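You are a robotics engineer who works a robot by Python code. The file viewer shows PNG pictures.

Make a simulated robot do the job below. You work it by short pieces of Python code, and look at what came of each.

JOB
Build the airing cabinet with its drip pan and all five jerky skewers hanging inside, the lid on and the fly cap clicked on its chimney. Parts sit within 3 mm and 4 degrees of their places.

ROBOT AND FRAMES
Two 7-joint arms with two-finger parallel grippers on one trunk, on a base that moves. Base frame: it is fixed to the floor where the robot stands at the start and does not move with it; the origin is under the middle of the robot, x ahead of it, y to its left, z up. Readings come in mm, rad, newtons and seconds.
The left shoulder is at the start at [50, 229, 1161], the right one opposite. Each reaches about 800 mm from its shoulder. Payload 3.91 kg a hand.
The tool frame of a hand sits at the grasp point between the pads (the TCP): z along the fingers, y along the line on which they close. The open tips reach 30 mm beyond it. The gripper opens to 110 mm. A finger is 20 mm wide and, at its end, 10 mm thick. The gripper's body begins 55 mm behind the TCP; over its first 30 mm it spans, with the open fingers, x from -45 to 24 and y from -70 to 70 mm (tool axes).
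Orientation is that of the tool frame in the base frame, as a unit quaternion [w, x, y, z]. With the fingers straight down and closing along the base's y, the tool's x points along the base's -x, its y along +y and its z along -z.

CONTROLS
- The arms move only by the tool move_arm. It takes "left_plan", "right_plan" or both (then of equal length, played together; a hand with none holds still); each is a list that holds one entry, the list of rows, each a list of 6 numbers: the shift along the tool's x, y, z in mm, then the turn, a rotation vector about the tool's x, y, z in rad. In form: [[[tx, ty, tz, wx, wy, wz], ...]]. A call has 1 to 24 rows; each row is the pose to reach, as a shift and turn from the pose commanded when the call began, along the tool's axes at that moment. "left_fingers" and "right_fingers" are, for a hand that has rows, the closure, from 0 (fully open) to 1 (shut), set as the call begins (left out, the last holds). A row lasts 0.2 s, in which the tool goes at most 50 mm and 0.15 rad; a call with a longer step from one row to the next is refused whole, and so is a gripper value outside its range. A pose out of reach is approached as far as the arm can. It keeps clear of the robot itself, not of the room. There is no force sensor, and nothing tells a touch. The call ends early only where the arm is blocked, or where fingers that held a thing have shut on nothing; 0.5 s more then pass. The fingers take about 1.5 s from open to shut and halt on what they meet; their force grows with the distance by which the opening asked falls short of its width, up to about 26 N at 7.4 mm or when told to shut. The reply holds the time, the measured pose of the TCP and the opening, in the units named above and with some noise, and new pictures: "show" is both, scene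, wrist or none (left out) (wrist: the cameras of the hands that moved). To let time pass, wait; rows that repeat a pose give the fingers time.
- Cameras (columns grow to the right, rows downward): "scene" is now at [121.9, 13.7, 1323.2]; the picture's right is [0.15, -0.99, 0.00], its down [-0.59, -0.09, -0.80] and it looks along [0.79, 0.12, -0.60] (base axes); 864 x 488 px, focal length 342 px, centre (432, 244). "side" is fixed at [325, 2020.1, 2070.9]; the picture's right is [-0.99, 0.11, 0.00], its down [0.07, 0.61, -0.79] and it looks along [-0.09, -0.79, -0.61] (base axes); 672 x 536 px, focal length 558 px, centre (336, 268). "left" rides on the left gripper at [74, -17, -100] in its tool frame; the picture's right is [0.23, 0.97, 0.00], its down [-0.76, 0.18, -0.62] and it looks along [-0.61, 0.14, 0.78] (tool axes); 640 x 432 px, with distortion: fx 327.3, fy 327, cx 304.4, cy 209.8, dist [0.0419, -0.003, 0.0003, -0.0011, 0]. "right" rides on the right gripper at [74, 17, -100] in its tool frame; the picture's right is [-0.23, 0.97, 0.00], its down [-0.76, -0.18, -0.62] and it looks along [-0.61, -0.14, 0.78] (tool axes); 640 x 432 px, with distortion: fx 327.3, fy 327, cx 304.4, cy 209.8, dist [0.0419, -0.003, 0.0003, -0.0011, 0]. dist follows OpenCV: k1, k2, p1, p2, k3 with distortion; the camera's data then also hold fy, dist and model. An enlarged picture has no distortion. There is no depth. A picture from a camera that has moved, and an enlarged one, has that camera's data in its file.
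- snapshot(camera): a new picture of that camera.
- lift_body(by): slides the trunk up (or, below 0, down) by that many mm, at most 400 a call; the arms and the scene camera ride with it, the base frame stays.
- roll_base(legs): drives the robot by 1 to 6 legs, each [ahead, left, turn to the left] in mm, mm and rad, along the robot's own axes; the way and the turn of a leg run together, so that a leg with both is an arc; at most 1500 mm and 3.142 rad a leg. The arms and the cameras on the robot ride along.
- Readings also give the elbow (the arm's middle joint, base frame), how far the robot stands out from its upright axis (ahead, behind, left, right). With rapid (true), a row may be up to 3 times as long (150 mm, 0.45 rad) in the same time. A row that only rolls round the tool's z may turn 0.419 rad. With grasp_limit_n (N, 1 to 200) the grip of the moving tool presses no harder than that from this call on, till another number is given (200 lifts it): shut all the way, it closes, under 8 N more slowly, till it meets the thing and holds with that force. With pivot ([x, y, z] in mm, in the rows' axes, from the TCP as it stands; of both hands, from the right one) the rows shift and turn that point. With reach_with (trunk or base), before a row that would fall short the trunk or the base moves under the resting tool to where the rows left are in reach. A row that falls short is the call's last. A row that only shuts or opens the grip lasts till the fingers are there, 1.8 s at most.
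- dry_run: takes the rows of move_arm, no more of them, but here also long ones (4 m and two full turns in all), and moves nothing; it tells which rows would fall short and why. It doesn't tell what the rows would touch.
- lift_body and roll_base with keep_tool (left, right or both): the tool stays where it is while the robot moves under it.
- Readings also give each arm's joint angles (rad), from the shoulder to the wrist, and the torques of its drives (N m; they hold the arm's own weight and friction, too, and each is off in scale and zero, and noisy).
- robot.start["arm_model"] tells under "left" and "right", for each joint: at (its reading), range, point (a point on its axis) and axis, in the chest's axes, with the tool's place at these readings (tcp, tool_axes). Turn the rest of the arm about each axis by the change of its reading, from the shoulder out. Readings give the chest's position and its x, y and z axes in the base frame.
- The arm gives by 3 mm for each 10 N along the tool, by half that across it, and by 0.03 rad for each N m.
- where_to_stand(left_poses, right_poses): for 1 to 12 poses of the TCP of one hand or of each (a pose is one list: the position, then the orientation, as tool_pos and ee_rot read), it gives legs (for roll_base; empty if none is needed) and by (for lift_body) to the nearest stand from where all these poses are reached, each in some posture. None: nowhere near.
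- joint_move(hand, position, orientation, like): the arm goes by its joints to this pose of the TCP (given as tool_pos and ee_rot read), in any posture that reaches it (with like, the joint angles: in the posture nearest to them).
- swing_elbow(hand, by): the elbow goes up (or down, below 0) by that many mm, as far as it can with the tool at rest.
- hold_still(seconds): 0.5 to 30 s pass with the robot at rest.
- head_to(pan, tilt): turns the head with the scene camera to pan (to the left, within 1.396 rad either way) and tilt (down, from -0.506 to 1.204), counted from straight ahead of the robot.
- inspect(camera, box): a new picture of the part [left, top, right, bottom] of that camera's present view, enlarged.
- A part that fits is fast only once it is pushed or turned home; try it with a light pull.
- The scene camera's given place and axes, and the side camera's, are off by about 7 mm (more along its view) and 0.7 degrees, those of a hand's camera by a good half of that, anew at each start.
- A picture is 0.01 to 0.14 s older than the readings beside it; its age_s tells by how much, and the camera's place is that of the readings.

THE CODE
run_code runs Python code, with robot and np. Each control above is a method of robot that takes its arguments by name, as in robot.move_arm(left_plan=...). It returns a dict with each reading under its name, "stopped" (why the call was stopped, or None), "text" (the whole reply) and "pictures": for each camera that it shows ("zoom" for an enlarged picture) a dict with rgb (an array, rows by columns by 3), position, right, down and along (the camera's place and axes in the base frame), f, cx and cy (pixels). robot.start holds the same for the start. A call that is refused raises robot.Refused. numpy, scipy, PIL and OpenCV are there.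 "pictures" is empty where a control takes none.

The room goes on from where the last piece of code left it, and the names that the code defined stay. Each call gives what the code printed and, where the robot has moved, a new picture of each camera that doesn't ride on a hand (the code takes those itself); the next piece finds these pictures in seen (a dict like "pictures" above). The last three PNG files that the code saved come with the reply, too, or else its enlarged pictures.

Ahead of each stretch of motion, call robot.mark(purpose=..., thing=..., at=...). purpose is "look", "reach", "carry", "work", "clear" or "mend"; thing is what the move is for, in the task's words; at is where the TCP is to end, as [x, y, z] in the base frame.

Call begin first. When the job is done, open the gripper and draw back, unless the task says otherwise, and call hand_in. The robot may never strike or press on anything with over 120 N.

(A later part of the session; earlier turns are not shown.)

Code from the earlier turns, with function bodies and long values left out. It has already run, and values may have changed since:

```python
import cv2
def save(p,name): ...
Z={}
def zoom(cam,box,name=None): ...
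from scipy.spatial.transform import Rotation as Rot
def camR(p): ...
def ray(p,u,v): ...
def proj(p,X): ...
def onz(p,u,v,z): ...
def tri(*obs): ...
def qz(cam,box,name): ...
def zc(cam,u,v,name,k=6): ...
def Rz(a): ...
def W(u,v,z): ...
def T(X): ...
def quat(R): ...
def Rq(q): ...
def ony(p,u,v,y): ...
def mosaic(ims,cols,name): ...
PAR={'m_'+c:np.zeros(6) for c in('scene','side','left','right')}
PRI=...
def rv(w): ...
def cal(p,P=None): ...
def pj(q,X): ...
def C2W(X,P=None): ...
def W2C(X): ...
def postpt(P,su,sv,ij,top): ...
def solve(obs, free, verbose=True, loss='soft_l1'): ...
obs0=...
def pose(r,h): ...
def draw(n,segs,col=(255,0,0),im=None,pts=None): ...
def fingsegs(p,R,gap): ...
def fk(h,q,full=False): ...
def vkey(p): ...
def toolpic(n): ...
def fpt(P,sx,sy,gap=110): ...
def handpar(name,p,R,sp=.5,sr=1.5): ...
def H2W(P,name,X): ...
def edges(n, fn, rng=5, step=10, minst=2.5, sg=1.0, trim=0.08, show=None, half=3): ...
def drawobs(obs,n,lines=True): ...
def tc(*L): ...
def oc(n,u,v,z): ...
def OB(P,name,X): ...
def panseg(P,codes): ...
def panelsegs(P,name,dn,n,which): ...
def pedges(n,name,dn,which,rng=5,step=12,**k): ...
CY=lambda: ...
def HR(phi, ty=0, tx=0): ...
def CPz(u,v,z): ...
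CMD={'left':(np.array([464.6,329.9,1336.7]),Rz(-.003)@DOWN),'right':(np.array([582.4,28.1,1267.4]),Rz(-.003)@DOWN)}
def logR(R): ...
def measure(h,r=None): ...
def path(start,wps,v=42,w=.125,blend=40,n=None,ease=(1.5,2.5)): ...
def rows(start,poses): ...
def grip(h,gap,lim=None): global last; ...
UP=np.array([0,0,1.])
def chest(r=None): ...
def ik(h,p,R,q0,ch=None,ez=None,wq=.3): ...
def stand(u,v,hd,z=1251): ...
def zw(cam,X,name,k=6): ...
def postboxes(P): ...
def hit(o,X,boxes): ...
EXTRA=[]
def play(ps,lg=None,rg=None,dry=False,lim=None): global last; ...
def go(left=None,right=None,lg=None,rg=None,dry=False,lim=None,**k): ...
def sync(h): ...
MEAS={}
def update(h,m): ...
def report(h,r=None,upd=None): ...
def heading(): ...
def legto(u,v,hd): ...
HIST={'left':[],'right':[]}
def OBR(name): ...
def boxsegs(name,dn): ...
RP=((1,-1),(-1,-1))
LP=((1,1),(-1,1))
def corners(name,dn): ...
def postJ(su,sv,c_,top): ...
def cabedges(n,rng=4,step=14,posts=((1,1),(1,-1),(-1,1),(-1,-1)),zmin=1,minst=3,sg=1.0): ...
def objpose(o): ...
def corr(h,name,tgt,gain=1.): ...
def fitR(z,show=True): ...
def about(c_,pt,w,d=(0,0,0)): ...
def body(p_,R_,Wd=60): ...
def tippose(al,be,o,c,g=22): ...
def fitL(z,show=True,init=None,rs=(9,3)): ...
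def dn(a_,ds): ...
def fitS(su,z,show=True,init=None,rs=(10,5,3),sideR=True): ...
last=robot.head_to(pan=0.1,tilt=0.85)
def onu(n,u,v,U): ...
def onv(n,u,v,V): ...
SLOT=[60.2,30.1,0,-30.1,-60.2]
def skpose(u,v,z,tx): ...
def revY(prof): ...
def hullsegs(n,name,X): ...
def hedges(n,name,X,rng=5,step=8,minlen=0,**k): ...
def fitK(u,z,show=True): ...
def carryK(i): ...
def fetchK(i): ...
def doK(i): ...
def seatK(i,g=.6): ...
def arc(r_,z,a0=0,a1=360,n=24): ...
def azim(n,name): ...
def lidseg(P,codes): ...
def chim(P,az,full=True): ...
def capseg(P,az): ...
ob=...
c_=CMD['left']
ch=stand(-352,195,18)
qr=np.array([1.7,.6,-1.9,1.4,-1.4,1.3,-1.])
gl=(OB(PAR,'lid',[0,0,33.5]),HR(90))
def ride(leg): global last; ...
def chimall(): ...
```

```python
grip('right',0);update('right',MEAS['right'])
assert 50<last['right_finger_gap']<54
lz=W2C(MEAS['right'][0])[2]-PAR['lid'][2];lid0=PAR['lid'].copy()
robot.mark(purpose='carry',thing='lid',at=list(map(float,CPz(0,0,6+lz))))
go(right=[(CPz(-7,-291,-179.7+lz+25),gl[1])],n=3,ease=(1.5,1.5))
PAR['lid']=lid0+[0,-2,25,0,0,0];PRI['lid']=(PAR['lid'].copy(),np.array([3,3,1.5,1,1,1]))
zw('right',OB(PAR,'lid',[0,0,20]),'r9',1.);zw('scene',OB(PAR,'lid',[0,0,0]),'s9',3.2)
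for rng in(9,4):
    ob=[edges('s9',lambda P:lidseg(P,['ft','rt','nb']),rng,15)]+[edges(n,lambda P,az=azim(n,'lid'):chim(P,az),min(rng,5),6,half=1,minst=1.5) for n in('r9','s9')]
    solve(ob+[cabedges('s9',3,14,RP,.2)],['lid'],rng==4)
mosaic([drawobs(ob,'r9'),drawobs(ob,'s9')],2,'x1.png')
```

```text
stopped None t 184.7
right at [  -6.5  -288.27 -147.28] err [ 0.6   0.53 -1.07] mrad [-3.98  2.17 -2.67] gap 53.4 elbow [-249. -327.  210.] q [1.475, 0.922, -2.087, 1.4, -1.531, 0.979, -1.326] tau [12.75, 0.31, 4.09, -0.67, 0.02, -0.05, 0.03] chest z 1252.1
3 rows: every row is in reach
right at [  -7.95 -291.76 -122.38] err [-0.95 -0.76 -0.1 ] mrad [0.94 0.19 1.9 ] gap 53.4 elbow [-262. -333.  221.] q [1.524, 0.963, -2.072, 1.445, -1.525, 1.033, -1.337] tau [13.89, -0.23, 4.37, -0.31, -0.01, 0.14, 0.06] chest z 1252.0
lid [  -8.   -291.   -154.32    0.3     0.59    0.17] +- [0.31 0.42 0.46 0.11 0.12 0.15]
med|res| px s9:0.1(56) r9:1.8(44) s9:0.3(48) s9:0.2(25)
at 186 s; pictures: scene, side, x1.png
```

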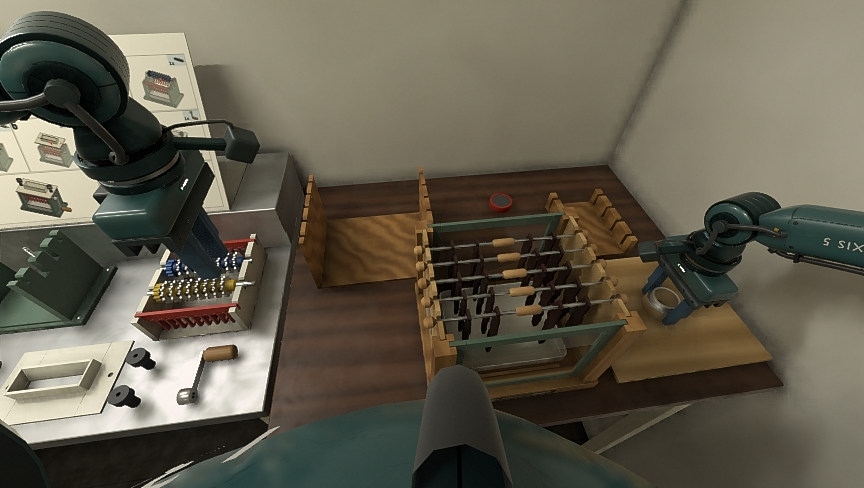

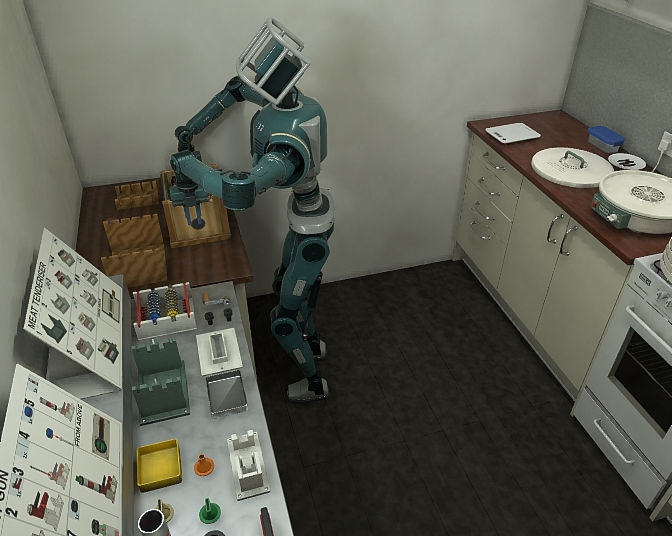

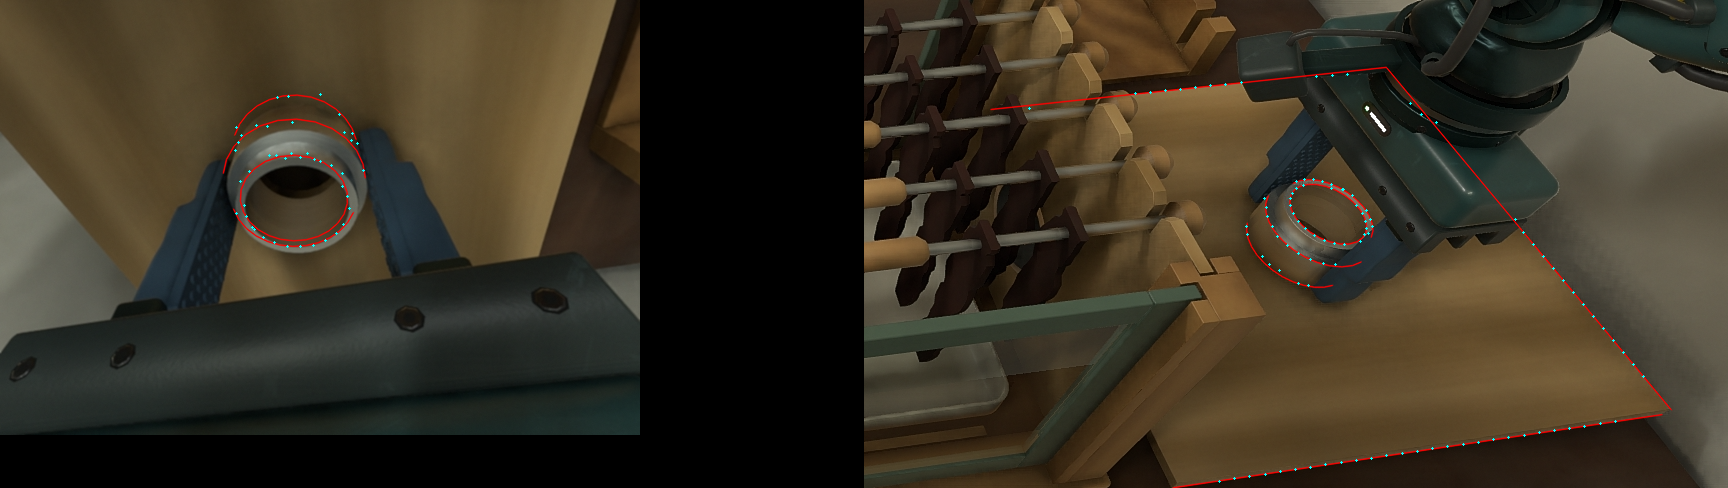

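```python
go(right=[(CPz(-7,-292,52+lz),gl[1],28),(CPz(0,0,50+lz),gl[1],20),(CPz(0,0,18+lz),gl[1])],v=32,ease=(2,5))
def fitLid(z,rs=(10,5,3)):
    PAR['lid']=np.array([0,0,z,0,0,0.]);PRI['lid']=(PAR['lid'].copy(),np.array([3,3,1.5,1,1,1]))
    zw('scene',CPz(-60,110,0),'sa',4.2);zw('scene',CPz(-80,-80,-10),'sb',5);zw('scene',CPz(0,0,0),'sc',2.6);zw('side',CPz(0,0,0),'da',6)
    for rng in rs:
        ob=[edges(n,lambda P,c_=c_:lidseg(P,c_),rng if n!='sc' else max(2,rng/2),14,minst=2) for n,c_ in(('sa',['ft','lb','nb']),('sb',['rt','nb']),('sc',['ft','rt']))]
        ob+=[edges(n,lambda P,c_=c_:lidseg(P,c_),3,14,minst=2) for n,c_ in(('sa',['nt']),('sb',['nt']))] if rng==3 else []
        EXTRA[:]=[(np.array([-115,-135,z-6]),np.array([115,135,z])),(np.array([-101,-121,-169]),np.array([101,121,0]))]
        ob+=[cabedges('sa',3,14,LP),cabedges('sb',3,14,[(-1,-1)]),cabedges('sc',2,14)]
        solve(ob,['lid'],2*(rng==3))
    mosaic([drawobs(ob,n) for n in('sa','sb')],1,'x1.png');mosaic([drawobs(ob,'sc'),draw('da',lidseg(PAR,['ft','rt','lt','nt']))],2,'x2.png')
fitLid(18)
```

```text
21 rows: every row is in reach
right at [-0.52 -0.93 51.04] err [-0.52 -0.93  0.61] mrad [0.7  0.86 1.57] gap 53.4 elbow [-160. -247.  313.] q [1.859, 0.511, -1.901, 1.878, -1.382, 1.321, -0.513] tau [14.82, 0.51, 5.29, -1.3, 0.15, 0.16, -0.05] chest z 1250.9
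lid [-0.78 -1.14 17.91  0.22  0.43  0.02] +- [0.16 0.15 0.39 0.05 0.11 0.08]
v_scene_374.9_209.6_1395.6 [ 0.44  0.17  0.71  0.3  -0.12  2.24] +- [0.35 0.35 0.3  0.88 0.61 0.6 ]
med|res| px sa:0.4(51) sb:0.5(66) sc:0.2(44) sa:0.3(28) sb:0.6(48) sa:0.5(23) sb:0.3(38) sc:0.2(28)
at 190 s; pictures: scene, side, x1.png, x2.png
```

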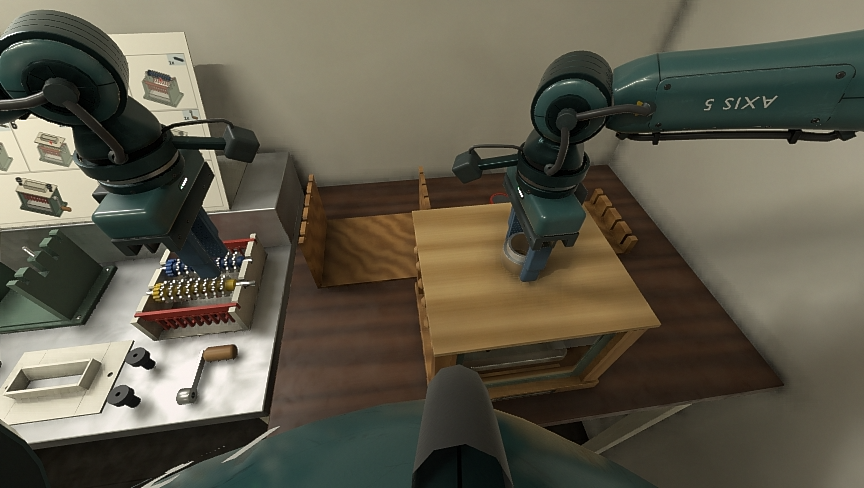

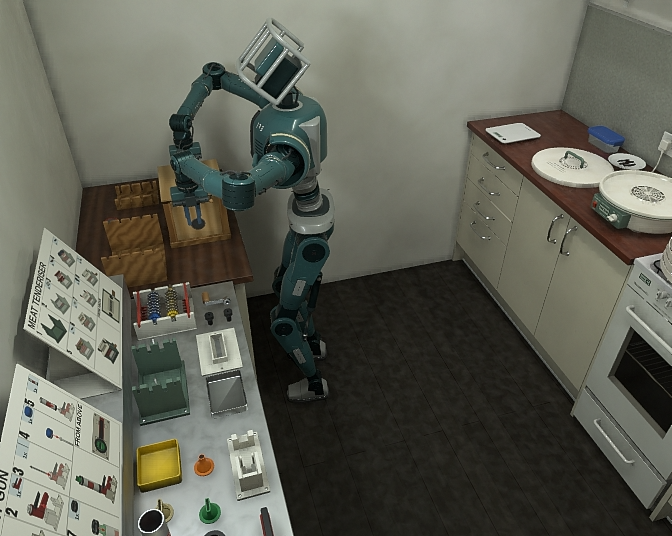

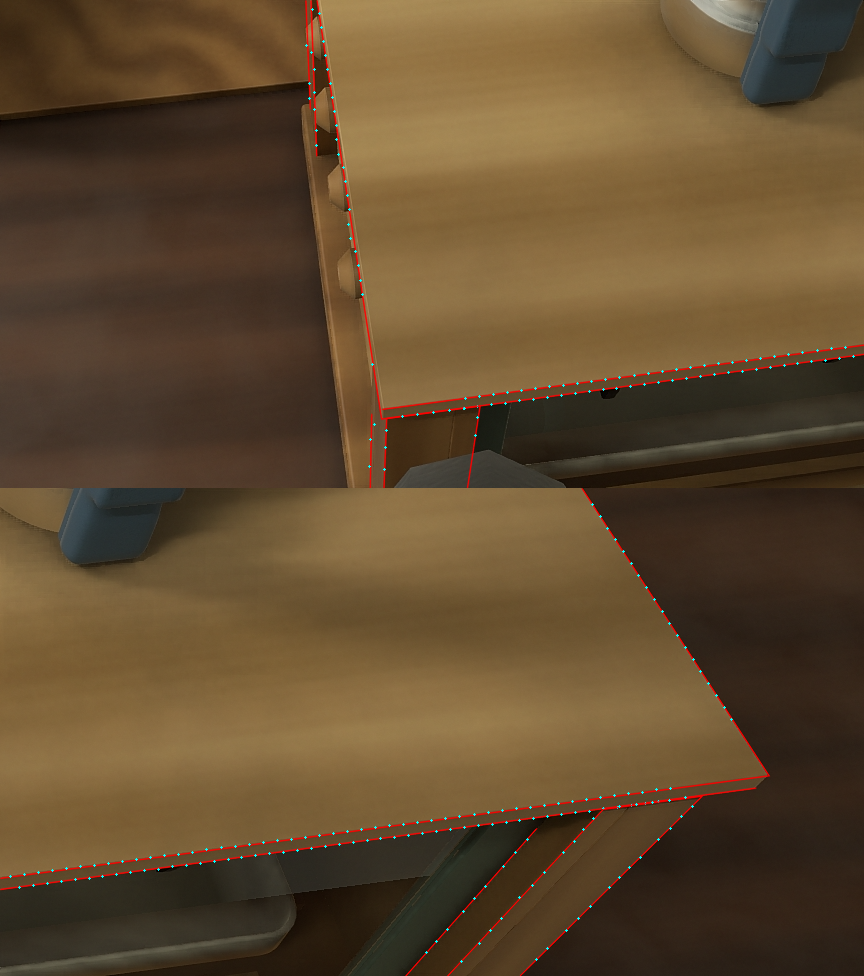

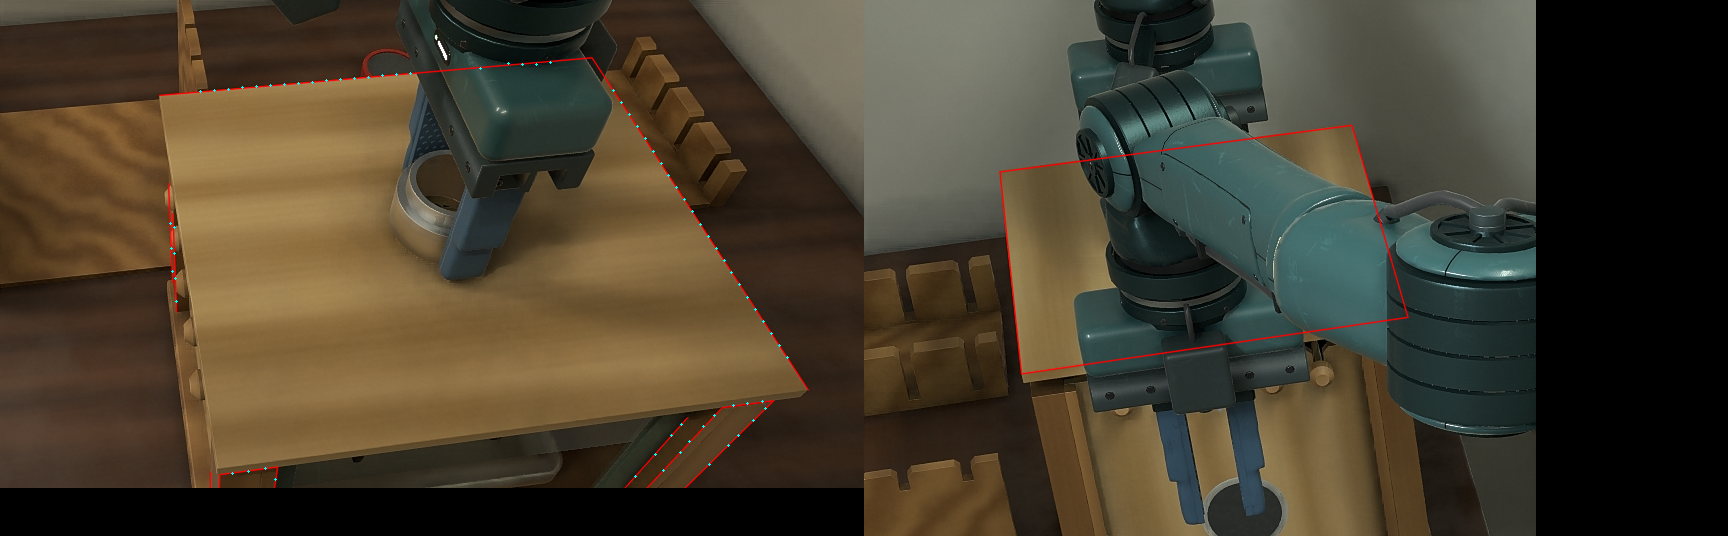

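```python
a_=corr('right','lid',[0,0,6,0,0,0],.7)
play({'right':dn(a_,(10,7.5,4,1,-2))})
fitLid(6,rs=(7,4,3))
```

```text
right at [-1.29 -0.61 40.6 ] err [-1.84 -1.57  4.09] mrad [4.82 2.9  4.55] gap 53.4 elbow [-154. -243.  309.] q [1.85, 0.499, -1.932, 1.874, -1.395, 1.29, -0.508] tau [11.61, -0.27, 3.94, -0.53, 0.32, -0.07, -0.07] chest z 1251.8
lid [-0.54 -0.28  7.11  0.31  0.04  0.14] +- [0.17 0.17 0.65 0.06 0.12 0.08]
v_scene_374.8_209.6_1396.2 [-0.06  0.03  0.21  0.08  0.09 -0.13] +- [0.42 0.51 0.49 0.94 0.69 1.07]
med|res| px sa:0.4(55) sb:0.5(66) sc:0.2(42) sa:0.3(29) sb:0.6(46) sa:0.3(16) sb:0.2(24) sc:0.2(18)
at 192 s; pictures: scene, side, x1.png, x2.png
```

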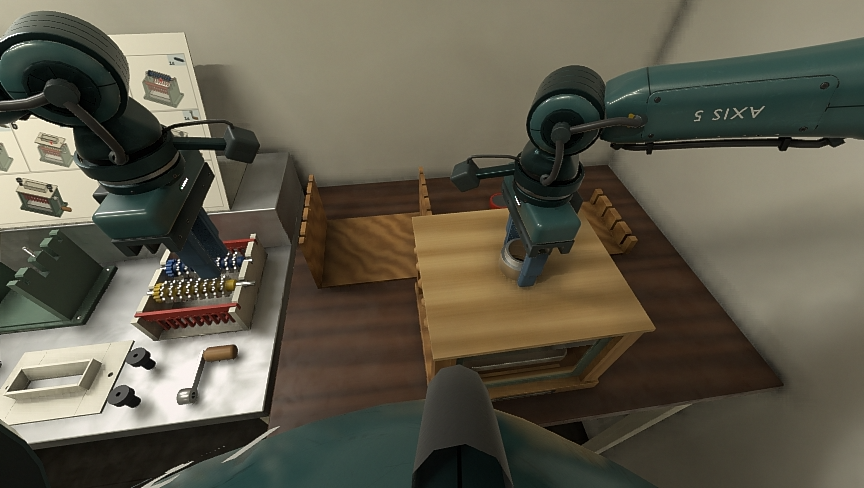

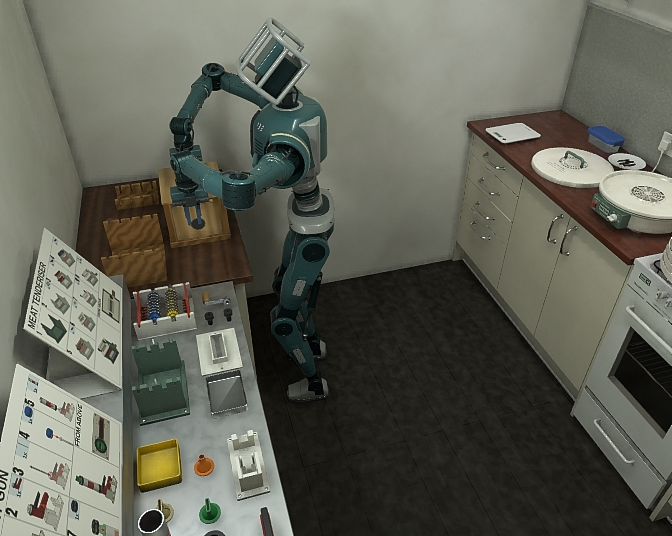

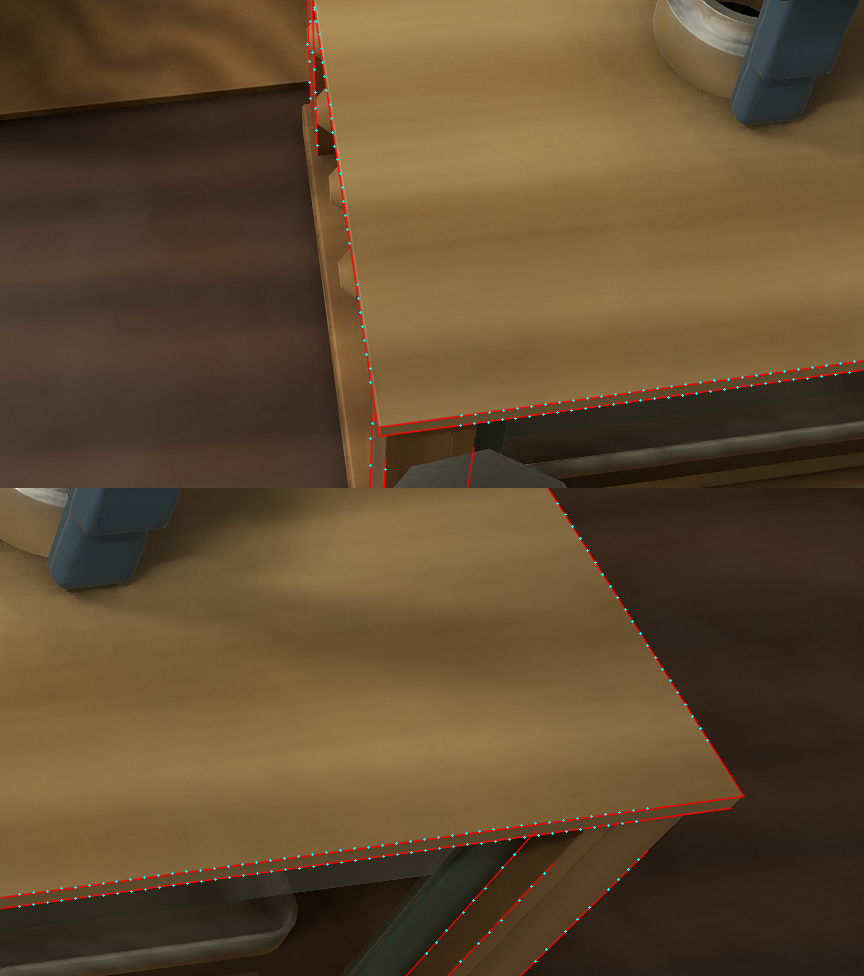

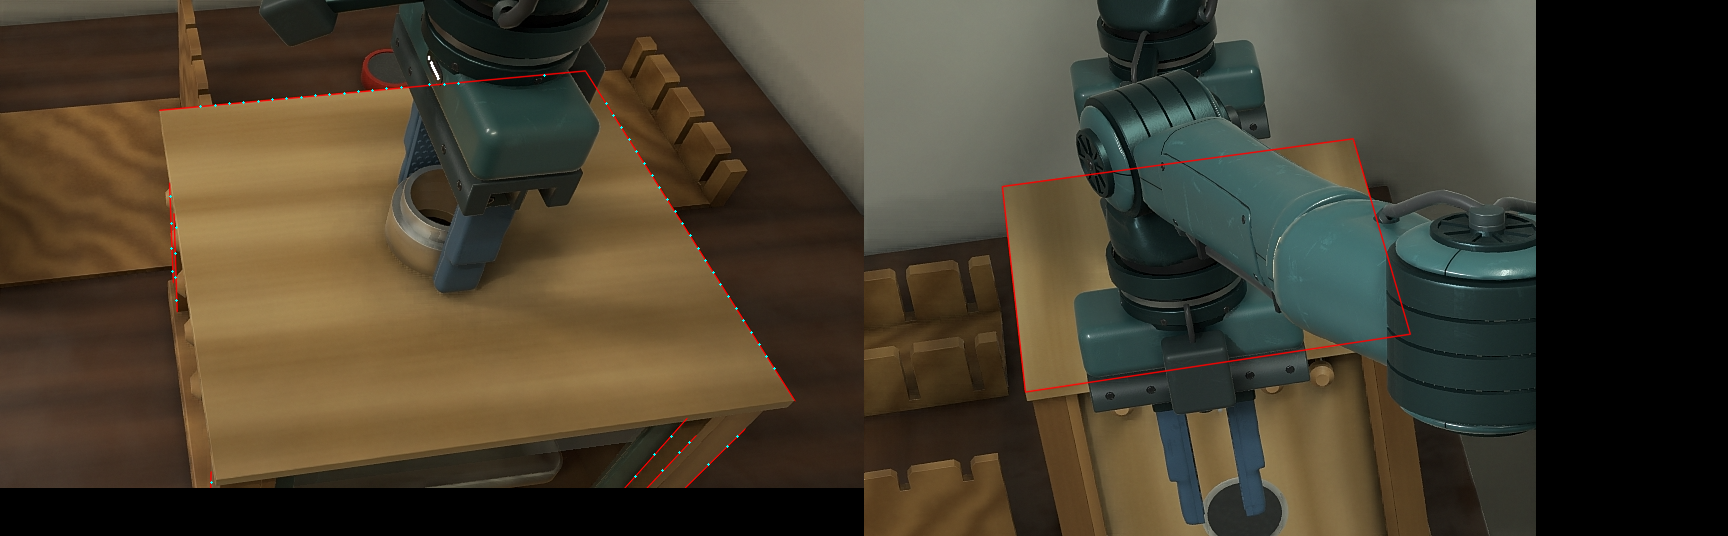

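```python
robot.mark(purpose='clear',thing='lid',at=list(map(float,CPz(0,0,100))))
grip('right',74);update('right',MEAS['right'])
capR=HR(90,tx=0);gc=(OB(PAR,'cap',[0,0,33]),capR)
robot.mark(purpose='reach',thing='fly cap',at=list(map(float,gc[0])))
go(right=[(CPz(0,0,102),HR(90),25),(CPz(170,-60,100),HR(90))],v=42)
ch=stand(-335,85,17)
for nm,p_,R_,ez in(('now',*CMD['right'],55),('place',CPz(0,0,61),HR(90),80),('cap',*gc,-70)):print(nm,ik('right',p_,R_,qr,ch=ch,ez=ez))
```

```text
stopped None t 192.3
right at [-2.06  0.18 36.96] err [-2.6  -0.79  0.45] mrad [4.35 2.43 5.17] gap 73.4 elbow [-157. -244.  311.] q [1.847, 0.499, -1.934, 1.876, -1.4, 1.285, -0.504] tau [12.84, -0.16, 3.49, -1.66, -0.01, -0.03, 0.05] chest z 1251.7
8 rows: every row is in reach
right at [170.12 -61.25 101.11] err [ 0.12 -1.25  1.11] mrad [1.96 2.58 0.89] gap 73.6 elbow [-112. -166.  299.] q [1.791, 0.22, -1.848, 0.93, -1.26, 1.524, -1.141] tau [17.32, 0.43, 3.4, -1.41, 0.0, -0.1, 0.07] chest z 1251.7
now (array([ 1.92,  1.04, -1.85,  1.85, -1.39,  1.55, -0.48]), 0.0, array([  13., -317.,  293.]))
place (array([ 2.02,  0.93, -1.99,  2.43, -1.43,  1.34,  0.15]), 0.0, array([  25., -292.,  317.]))
cap (array([ 1.34,  0.53, -2.03,  0.65, -1.21,  1.07, -1.21]), 0.0, array([  77., -177.,  167.]))
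at 194 s; pictures: scene, side
```

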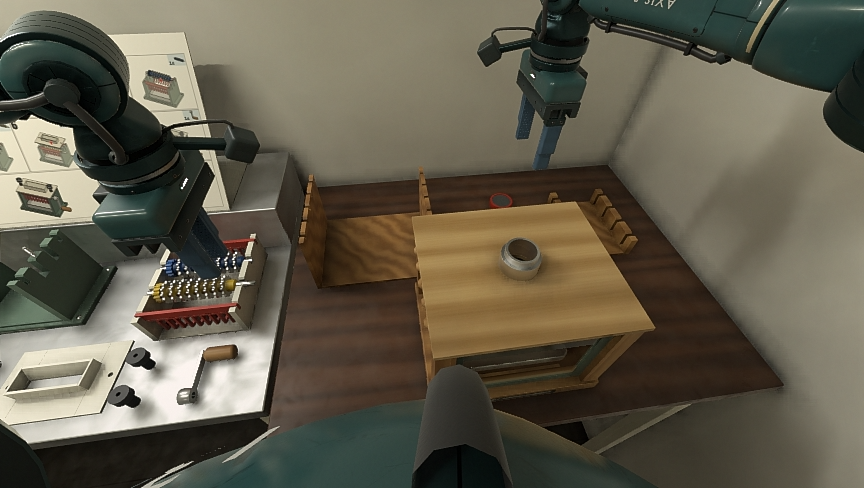

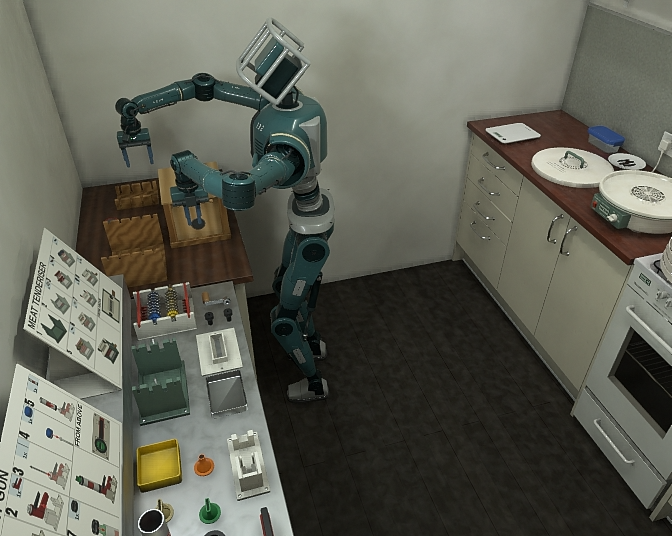

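```python
c0,R0=chest();last=robot.roll_base(legs=[legto(-337,72,16)],keep_tool='right');c1,R1=chest();print(last['stopped'],W2C(c1),np.degrees(heading()-CY()))
CMD['left']=measure('left');HIST={'left':[],'right':[]};report('right',upd=True)
go(right=[(gc[0]+UP*215,capR,80),(gc[0]+UP*32,capR)],v=40,ease=(1.5,4));update('right',MEAS['right'])
zw('right',OB(PAR,'cap',[0,0,10]),'r9',1.6);zw('scene',OB(PAR,'cap',[0,0,30]),'s9',6);zw('side',OB(PAR,'cap',[0,0,30]),'d9',6)
def capall():
    d=PAR['cd'];return OB(PAR,'cap',np.concatenate([arc(d[0],d[1]),arc(d[2],d[1]),arc(d[0],0)]))
fs=fingsegs(*MEAS['right'],75)
mosaic([draw('r9',capall()),draw('s9',list(capall())+fs),draw('d9',list(capall())+fs)],2,'x1.png')
zw('side',CPz(0,60,0),'da',6);save(cv2.resize(Z['da']['rgb'][100:420,120:580],None,fx=2.5,fy=2.5,interpolation=cv2.INTER_CUBIC),'x2.png')
zw('scene',CPz(0,0,25),'sE_chim',6);zw('scene',CPz(0,0,0),'sE_lid',2)
```

```text
None [-337.64   71.45  238.66] 15.522946920797322
right at [168.46 -65.   101.01] err [-1.54 -5.    1.01] mrad [  1.05  -0.56 -11.12] gap 73.6 elbow [   9. -318.  313.] q [2.0, 0.953, -1.955, 1.822, -1.34, 1.484, -0.476] tau [11.52, -2.23, 4.27, -1.96, 0.11, 0.02, -0.07] chest z 1252.1
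12 rows: every row is in reach
right at [ 331.71 -100.68 -127.46] err [-1.15 -0.37  0.61] mrad [ 4.6  -0.02 -3.73] gap 73.6 elbow [  71. -193.  175.] q [1.381, 0.518, -1.943, 0.684, -1.3, 1.148, -1.159] tau [16.76, 1.08, 2.68, -1.42, 0.04, 0.01, 0.0] chest z 1251.6
at 202 s; pictures: scene, side, x1.png, x2.png
```

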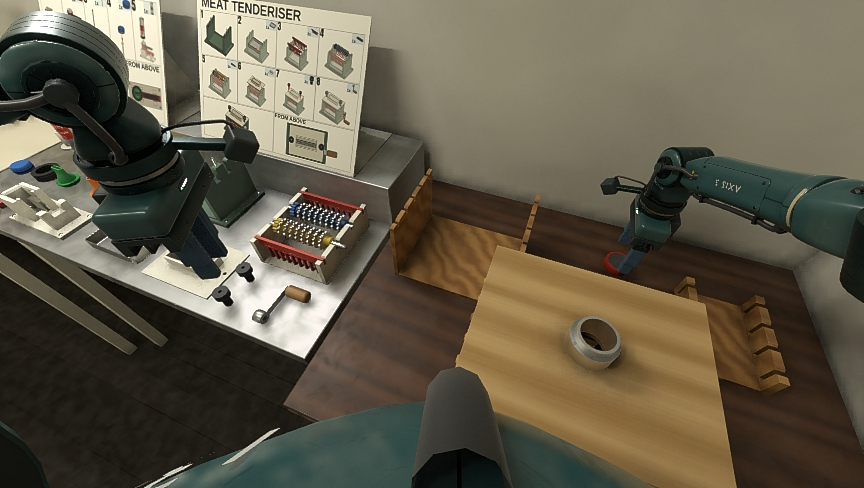

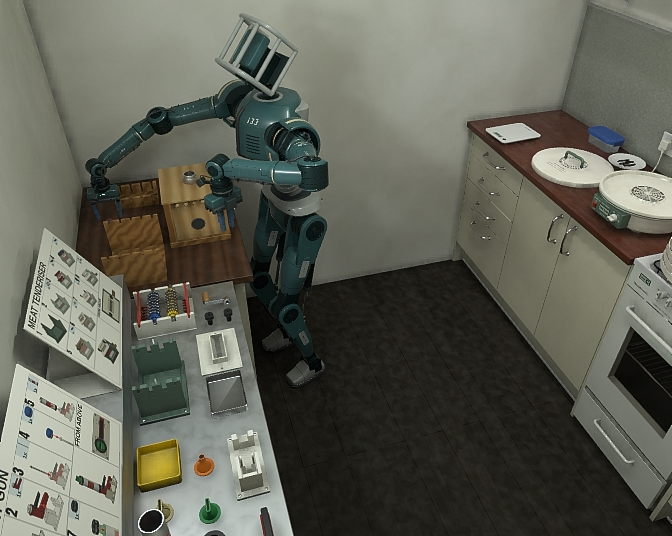

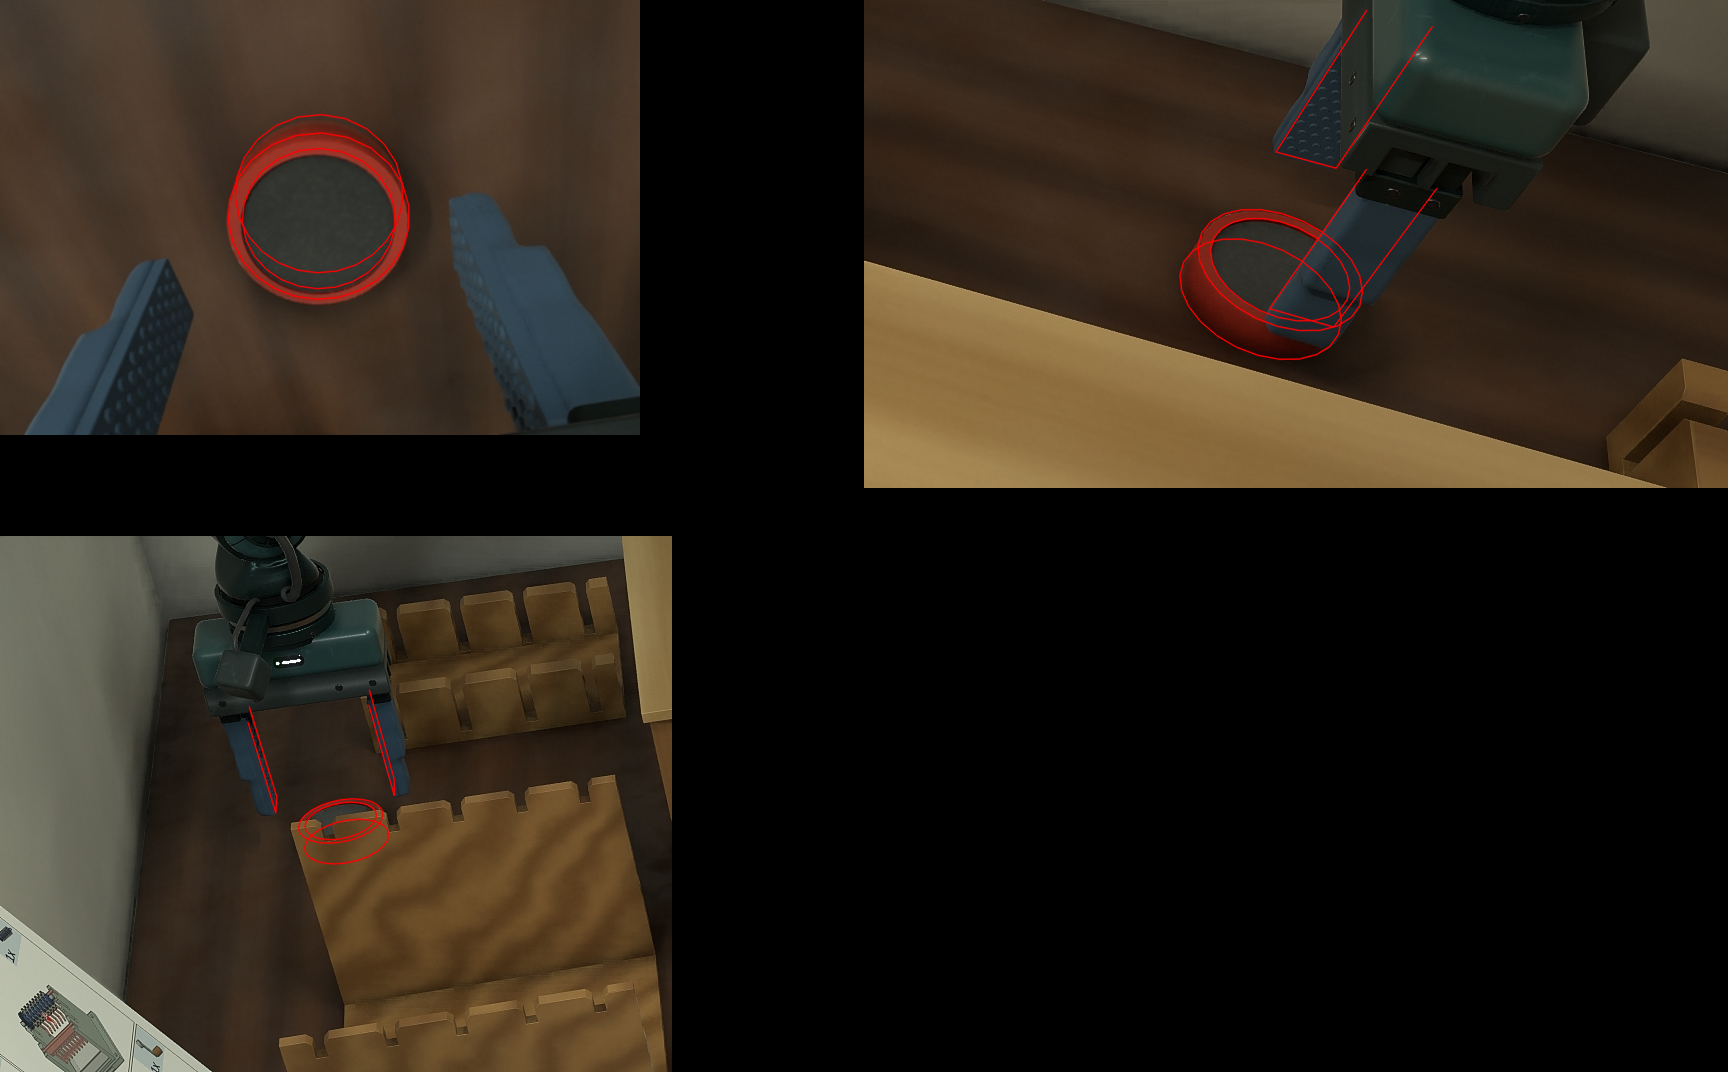

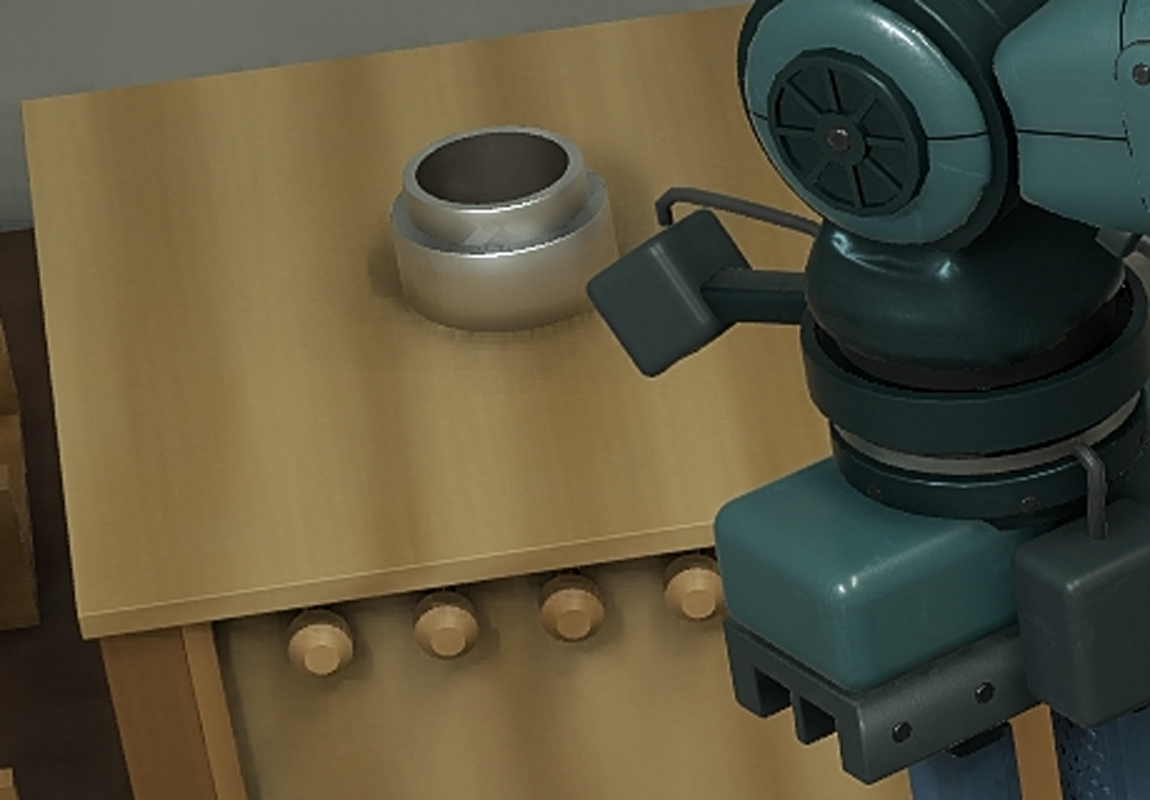

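```python
PAR['lid']=np.array([0,0,6.5,0.3,0,0.]);PRI['lid']=(PAR['lid'].copy(),np.array([3,3,1.5,1,.2,.2]));Z['dE']=Z['da']
for rng in(5,3):
    ob=[edges(n,lambda P,c_=c_:lidseg(P,c_),2.5,14,minst=2) for n,c_ in(('dE',['ft','rt','lb']),('sE_lid',['ft','rt','lt']))]
    ob+=[edges(n,lambda P,az=azim(n,'lid'):chim(P,az),rng if n!='dE' else 2,6,half=1,minst=1.5) for n in('sE_chim','dE')]
    ob+=[edges(n,lambda P,c_=c_:lidseg(P,c_),3,14,minst=2) for n,c_ in(('sa',['ft','lb','nb']),('sb',['rt','nb']))]+[cabedges('sa',3,14,LP),cabedges('sb',3,14,[(-1,-1)])]
    solve(ob,['lid'],2*(rng==3))
obL=ob
go(right=[gc],n=4);grip('right',0);update('right',MEAS['right'])
assert 50<last['right_finger_gap']<55
cz=W2C(MEAS['right'][0])[2]+193;top=W2C(OB(PAR,'lid',[0,0,32.2]));print(cz,top)
robot.mark(purpose='carry',thing='fly cap',at=list(map(float,CPz(top[0],top[1],top[2]-10+cz))))
go(right=[(CPz(325,-98,-60),capR,60),(CPz(230,-70,105),capR,70),(CPz(top[0],top[1],top[2]+cz+34),capR,20),(CPz(top[0],top[1],top[2]+cz+4),capR)],v=38,ease=(2,5))
def fitCap(z,rs=(12,6,3),withlid=True):
    PAR['cap']=np.array([top[0],top[1],z,0,0,0.]);PRI['cap']=(PAR['cap'].copy(),np.array([3,3,2,.01,1.5,1.5]))
    zw('scene',CPz(0,0,35),'ca',6);zw('side',CPz(0,0,35),'cb',6);zw('right',CPz(0,0,35),'cc',1.8)
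    def body(P,az,a=65):return OB(P,'lid',np.concatenate([arc(P['ld'][4],0,az-a,az+a,12)]+([arc(P['ld'][4],22,az-a,az+a,12)] if z>top[2]-3 else [])))
    for rng in rs:
        ob=[edges(n,lambda P,az=azim(n,'cap'):capseg(P,az),rng if n=='ca' else max(2,rng/3),6 if n=='ca' else 4,half=1,minst=2) for n in('ca','cb')]
        ob+=[edges(n,lambda P,az=azim(n,'lid'):body(P,az),4 if n=='ca' else 2,6,half=1,minst=1.5) for n in('ca','cb')]
        solve(ob,['cap'],2*(rng==3))
    print('offset',PAR['cap'][:3]-top)
    mosaic([drawobs(ob,'ca'),cv2.resize(Z['cb']['rgb'][188:348,236:436],None,fx=3,fy=3,interpolation=cv2.INTER_CUBIC),'cc'],2,'x1.png')
fitCap(top[2]+4)
```

```text
lid [-0.18 -0.65  6.8   0.22 -0.1   0.09] +- [0.1  0.15 0.12 0.05 0.04 0.06]
v_scene_426.1_163.1_1396.0 [-0.29 -0.01  0.59 -0.45  1.14 -0.7 ] +- [0.35 0.39 0.28 0.92 0.91 1.  ]
v_scene_374.8_209.6_1396.2 [ 0.17 -0.66  0.21 -0.6  -0.03  0.42] +- [0.39 0.39 0.23 0.85 0.67 0.87]
med|res| px dE:0.5(52) sE_lid:0.2(59) sE_chim:0.3(217) dE:0.5(47) sa:0.1(54) sb:0.0(66) sa:0.4(15) sb:0.3(24)
4 rows: every row is in reach
right at [ 333.16 -100.21 -160.09] err [ 0.3   0.09 -0.01] mrad [-3.6  -3.41 -3.78] gap 73.6 elbow [  67. -173.  156.] q [1.297, 0.438, -1.923, 0.522, -1.286, 1.122, -1.232] tau [16.0, 0.55, 2.18, -2.39, 0.2, 0.05, -0.01] chest z 1251.6
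stopped None t 204.3
right at [ 333.21  -99.92 -160.19] err [ 0.35  0.39 -0.11] mrad [-3.58 -3.32 -3.73] gap 52.0 elbow [  68. -170.  154.] q [1.297, 0.436, -1.923, 0.522, -1.286, 1.122, -1.232] tau [16.39, 0.87, 2.26, -1.89, 0.14, 0.03, 0.0] chest z 1251.6
32.811113317343825 [-0.12 -0.59 39.  ]
19 rows: every row is in reach
right at [-0.04 -1.96 76.14] err [ 0.09 -1.37  0.32] mrad [-0.06  3.58  6.57] gap 52.0 elbow [  23. -293.  328.] q [2.019, 0.852, -1.929, 2.37, -1.372, 1.356, 0.14] tau [8.72, -1.19, 3.52, -1.2, -0.09, -0.03, -0.02] chest z 1252.0
cap [-0.6  -1.39 42.87 -0.   -0.62  0.82] +- [0.13 0.09 0.17 0.01 0.2  0.2 ]
v_scene_426.1_163.0_1395.2 [-0.1   0.    0.13 -0.01  0.2  -0.47] +- [0.42 0.41 0.4  1.06 1.03 1.36]
med|res| px ca:0.3(83) cb:0.7(36) ca:0.5(77) cb:0.6(22)
offset [-0.48 -0.81  3.87]
at 209 s; pictures: scene, side, x1.png
```

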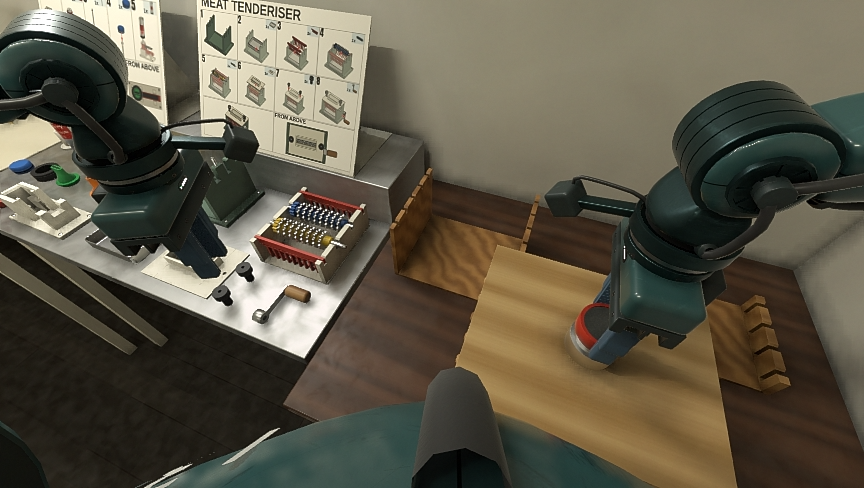

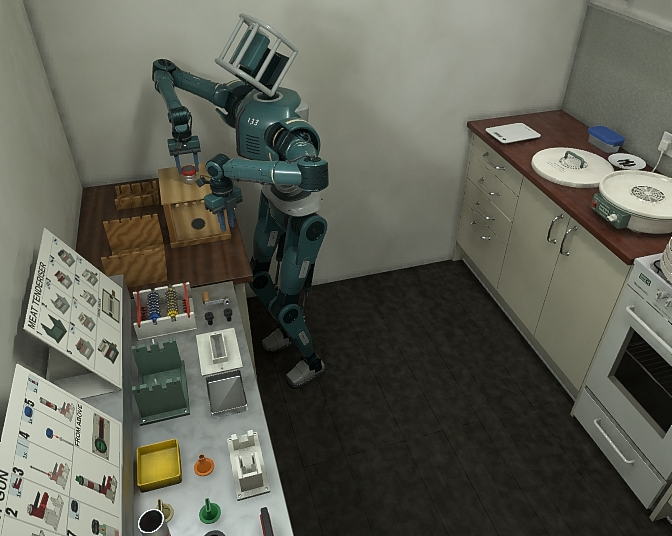

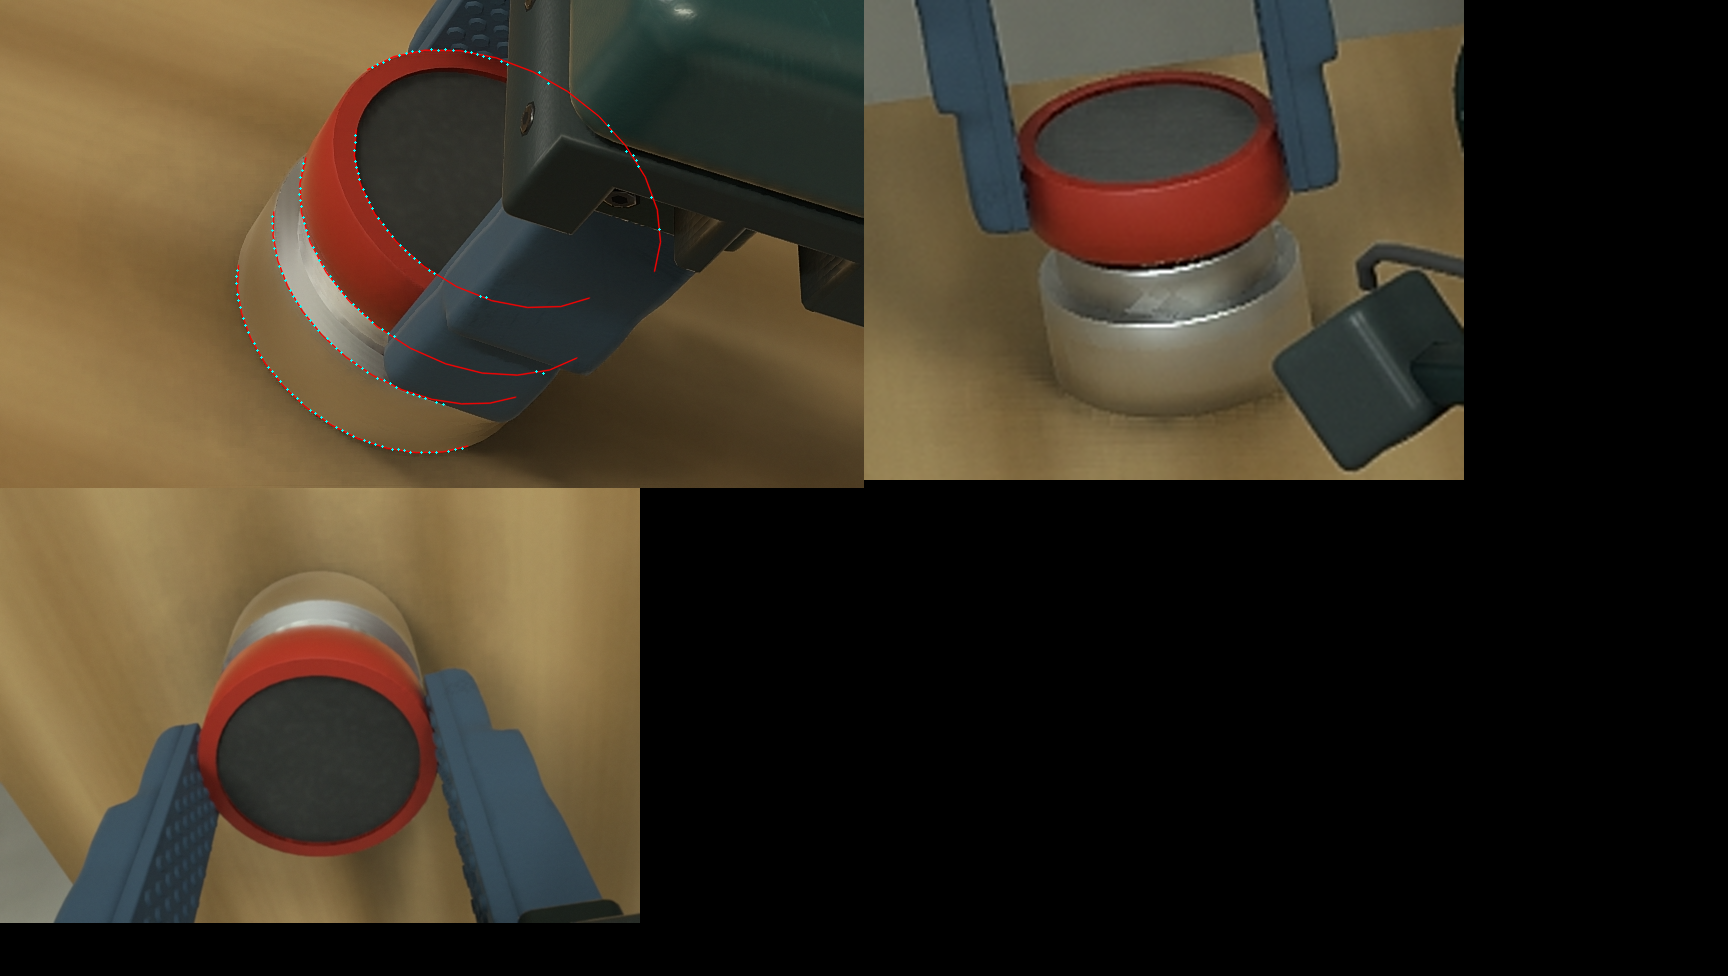

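```python
c_=about(CMD['right'],(0,0,42),(.25,-.35,0),(.3,.6,0))
play({'right':dn(c_,(-1.2,-3,-5.5,-8.5,-11))})
fitCap(W2C(MEAS['right'][0])[2]-cz-.4)
```

```text
right at [-0.43 -0.85 65.02] err [-0.4  -0.71  0.21] mrad [-0.76  0.34  6.02] gap 52.0 elbow [  27. -293.  321.] q [1.993, 0.848, -1.946, 2.381, -1.421, 1.335, 0.157] tau [8.81, -1.32, 3.45, -1.16, 0.05, -0.06, 0.01] chest z 1252.0
cap [-1.02  0.11 31.38 -0.    2.79  0.74] +- [0.15 0.11 0.16 0.01 0.21 0.22]
v_scene_426.1_163.1_1395.2 [ 0.42  0.35  1.1  -0.16  0.19 -0.41] +- [0.44 0.44 0.45 1.1  1.05 1.39]
med|res| px ca:1.0(75) cb:0.3(36) ca:0.3(42) cb:0.3(10)
offset [-0.89  0.7  -7.62]
at 210 s; pictures: scene, side, x1.png
```

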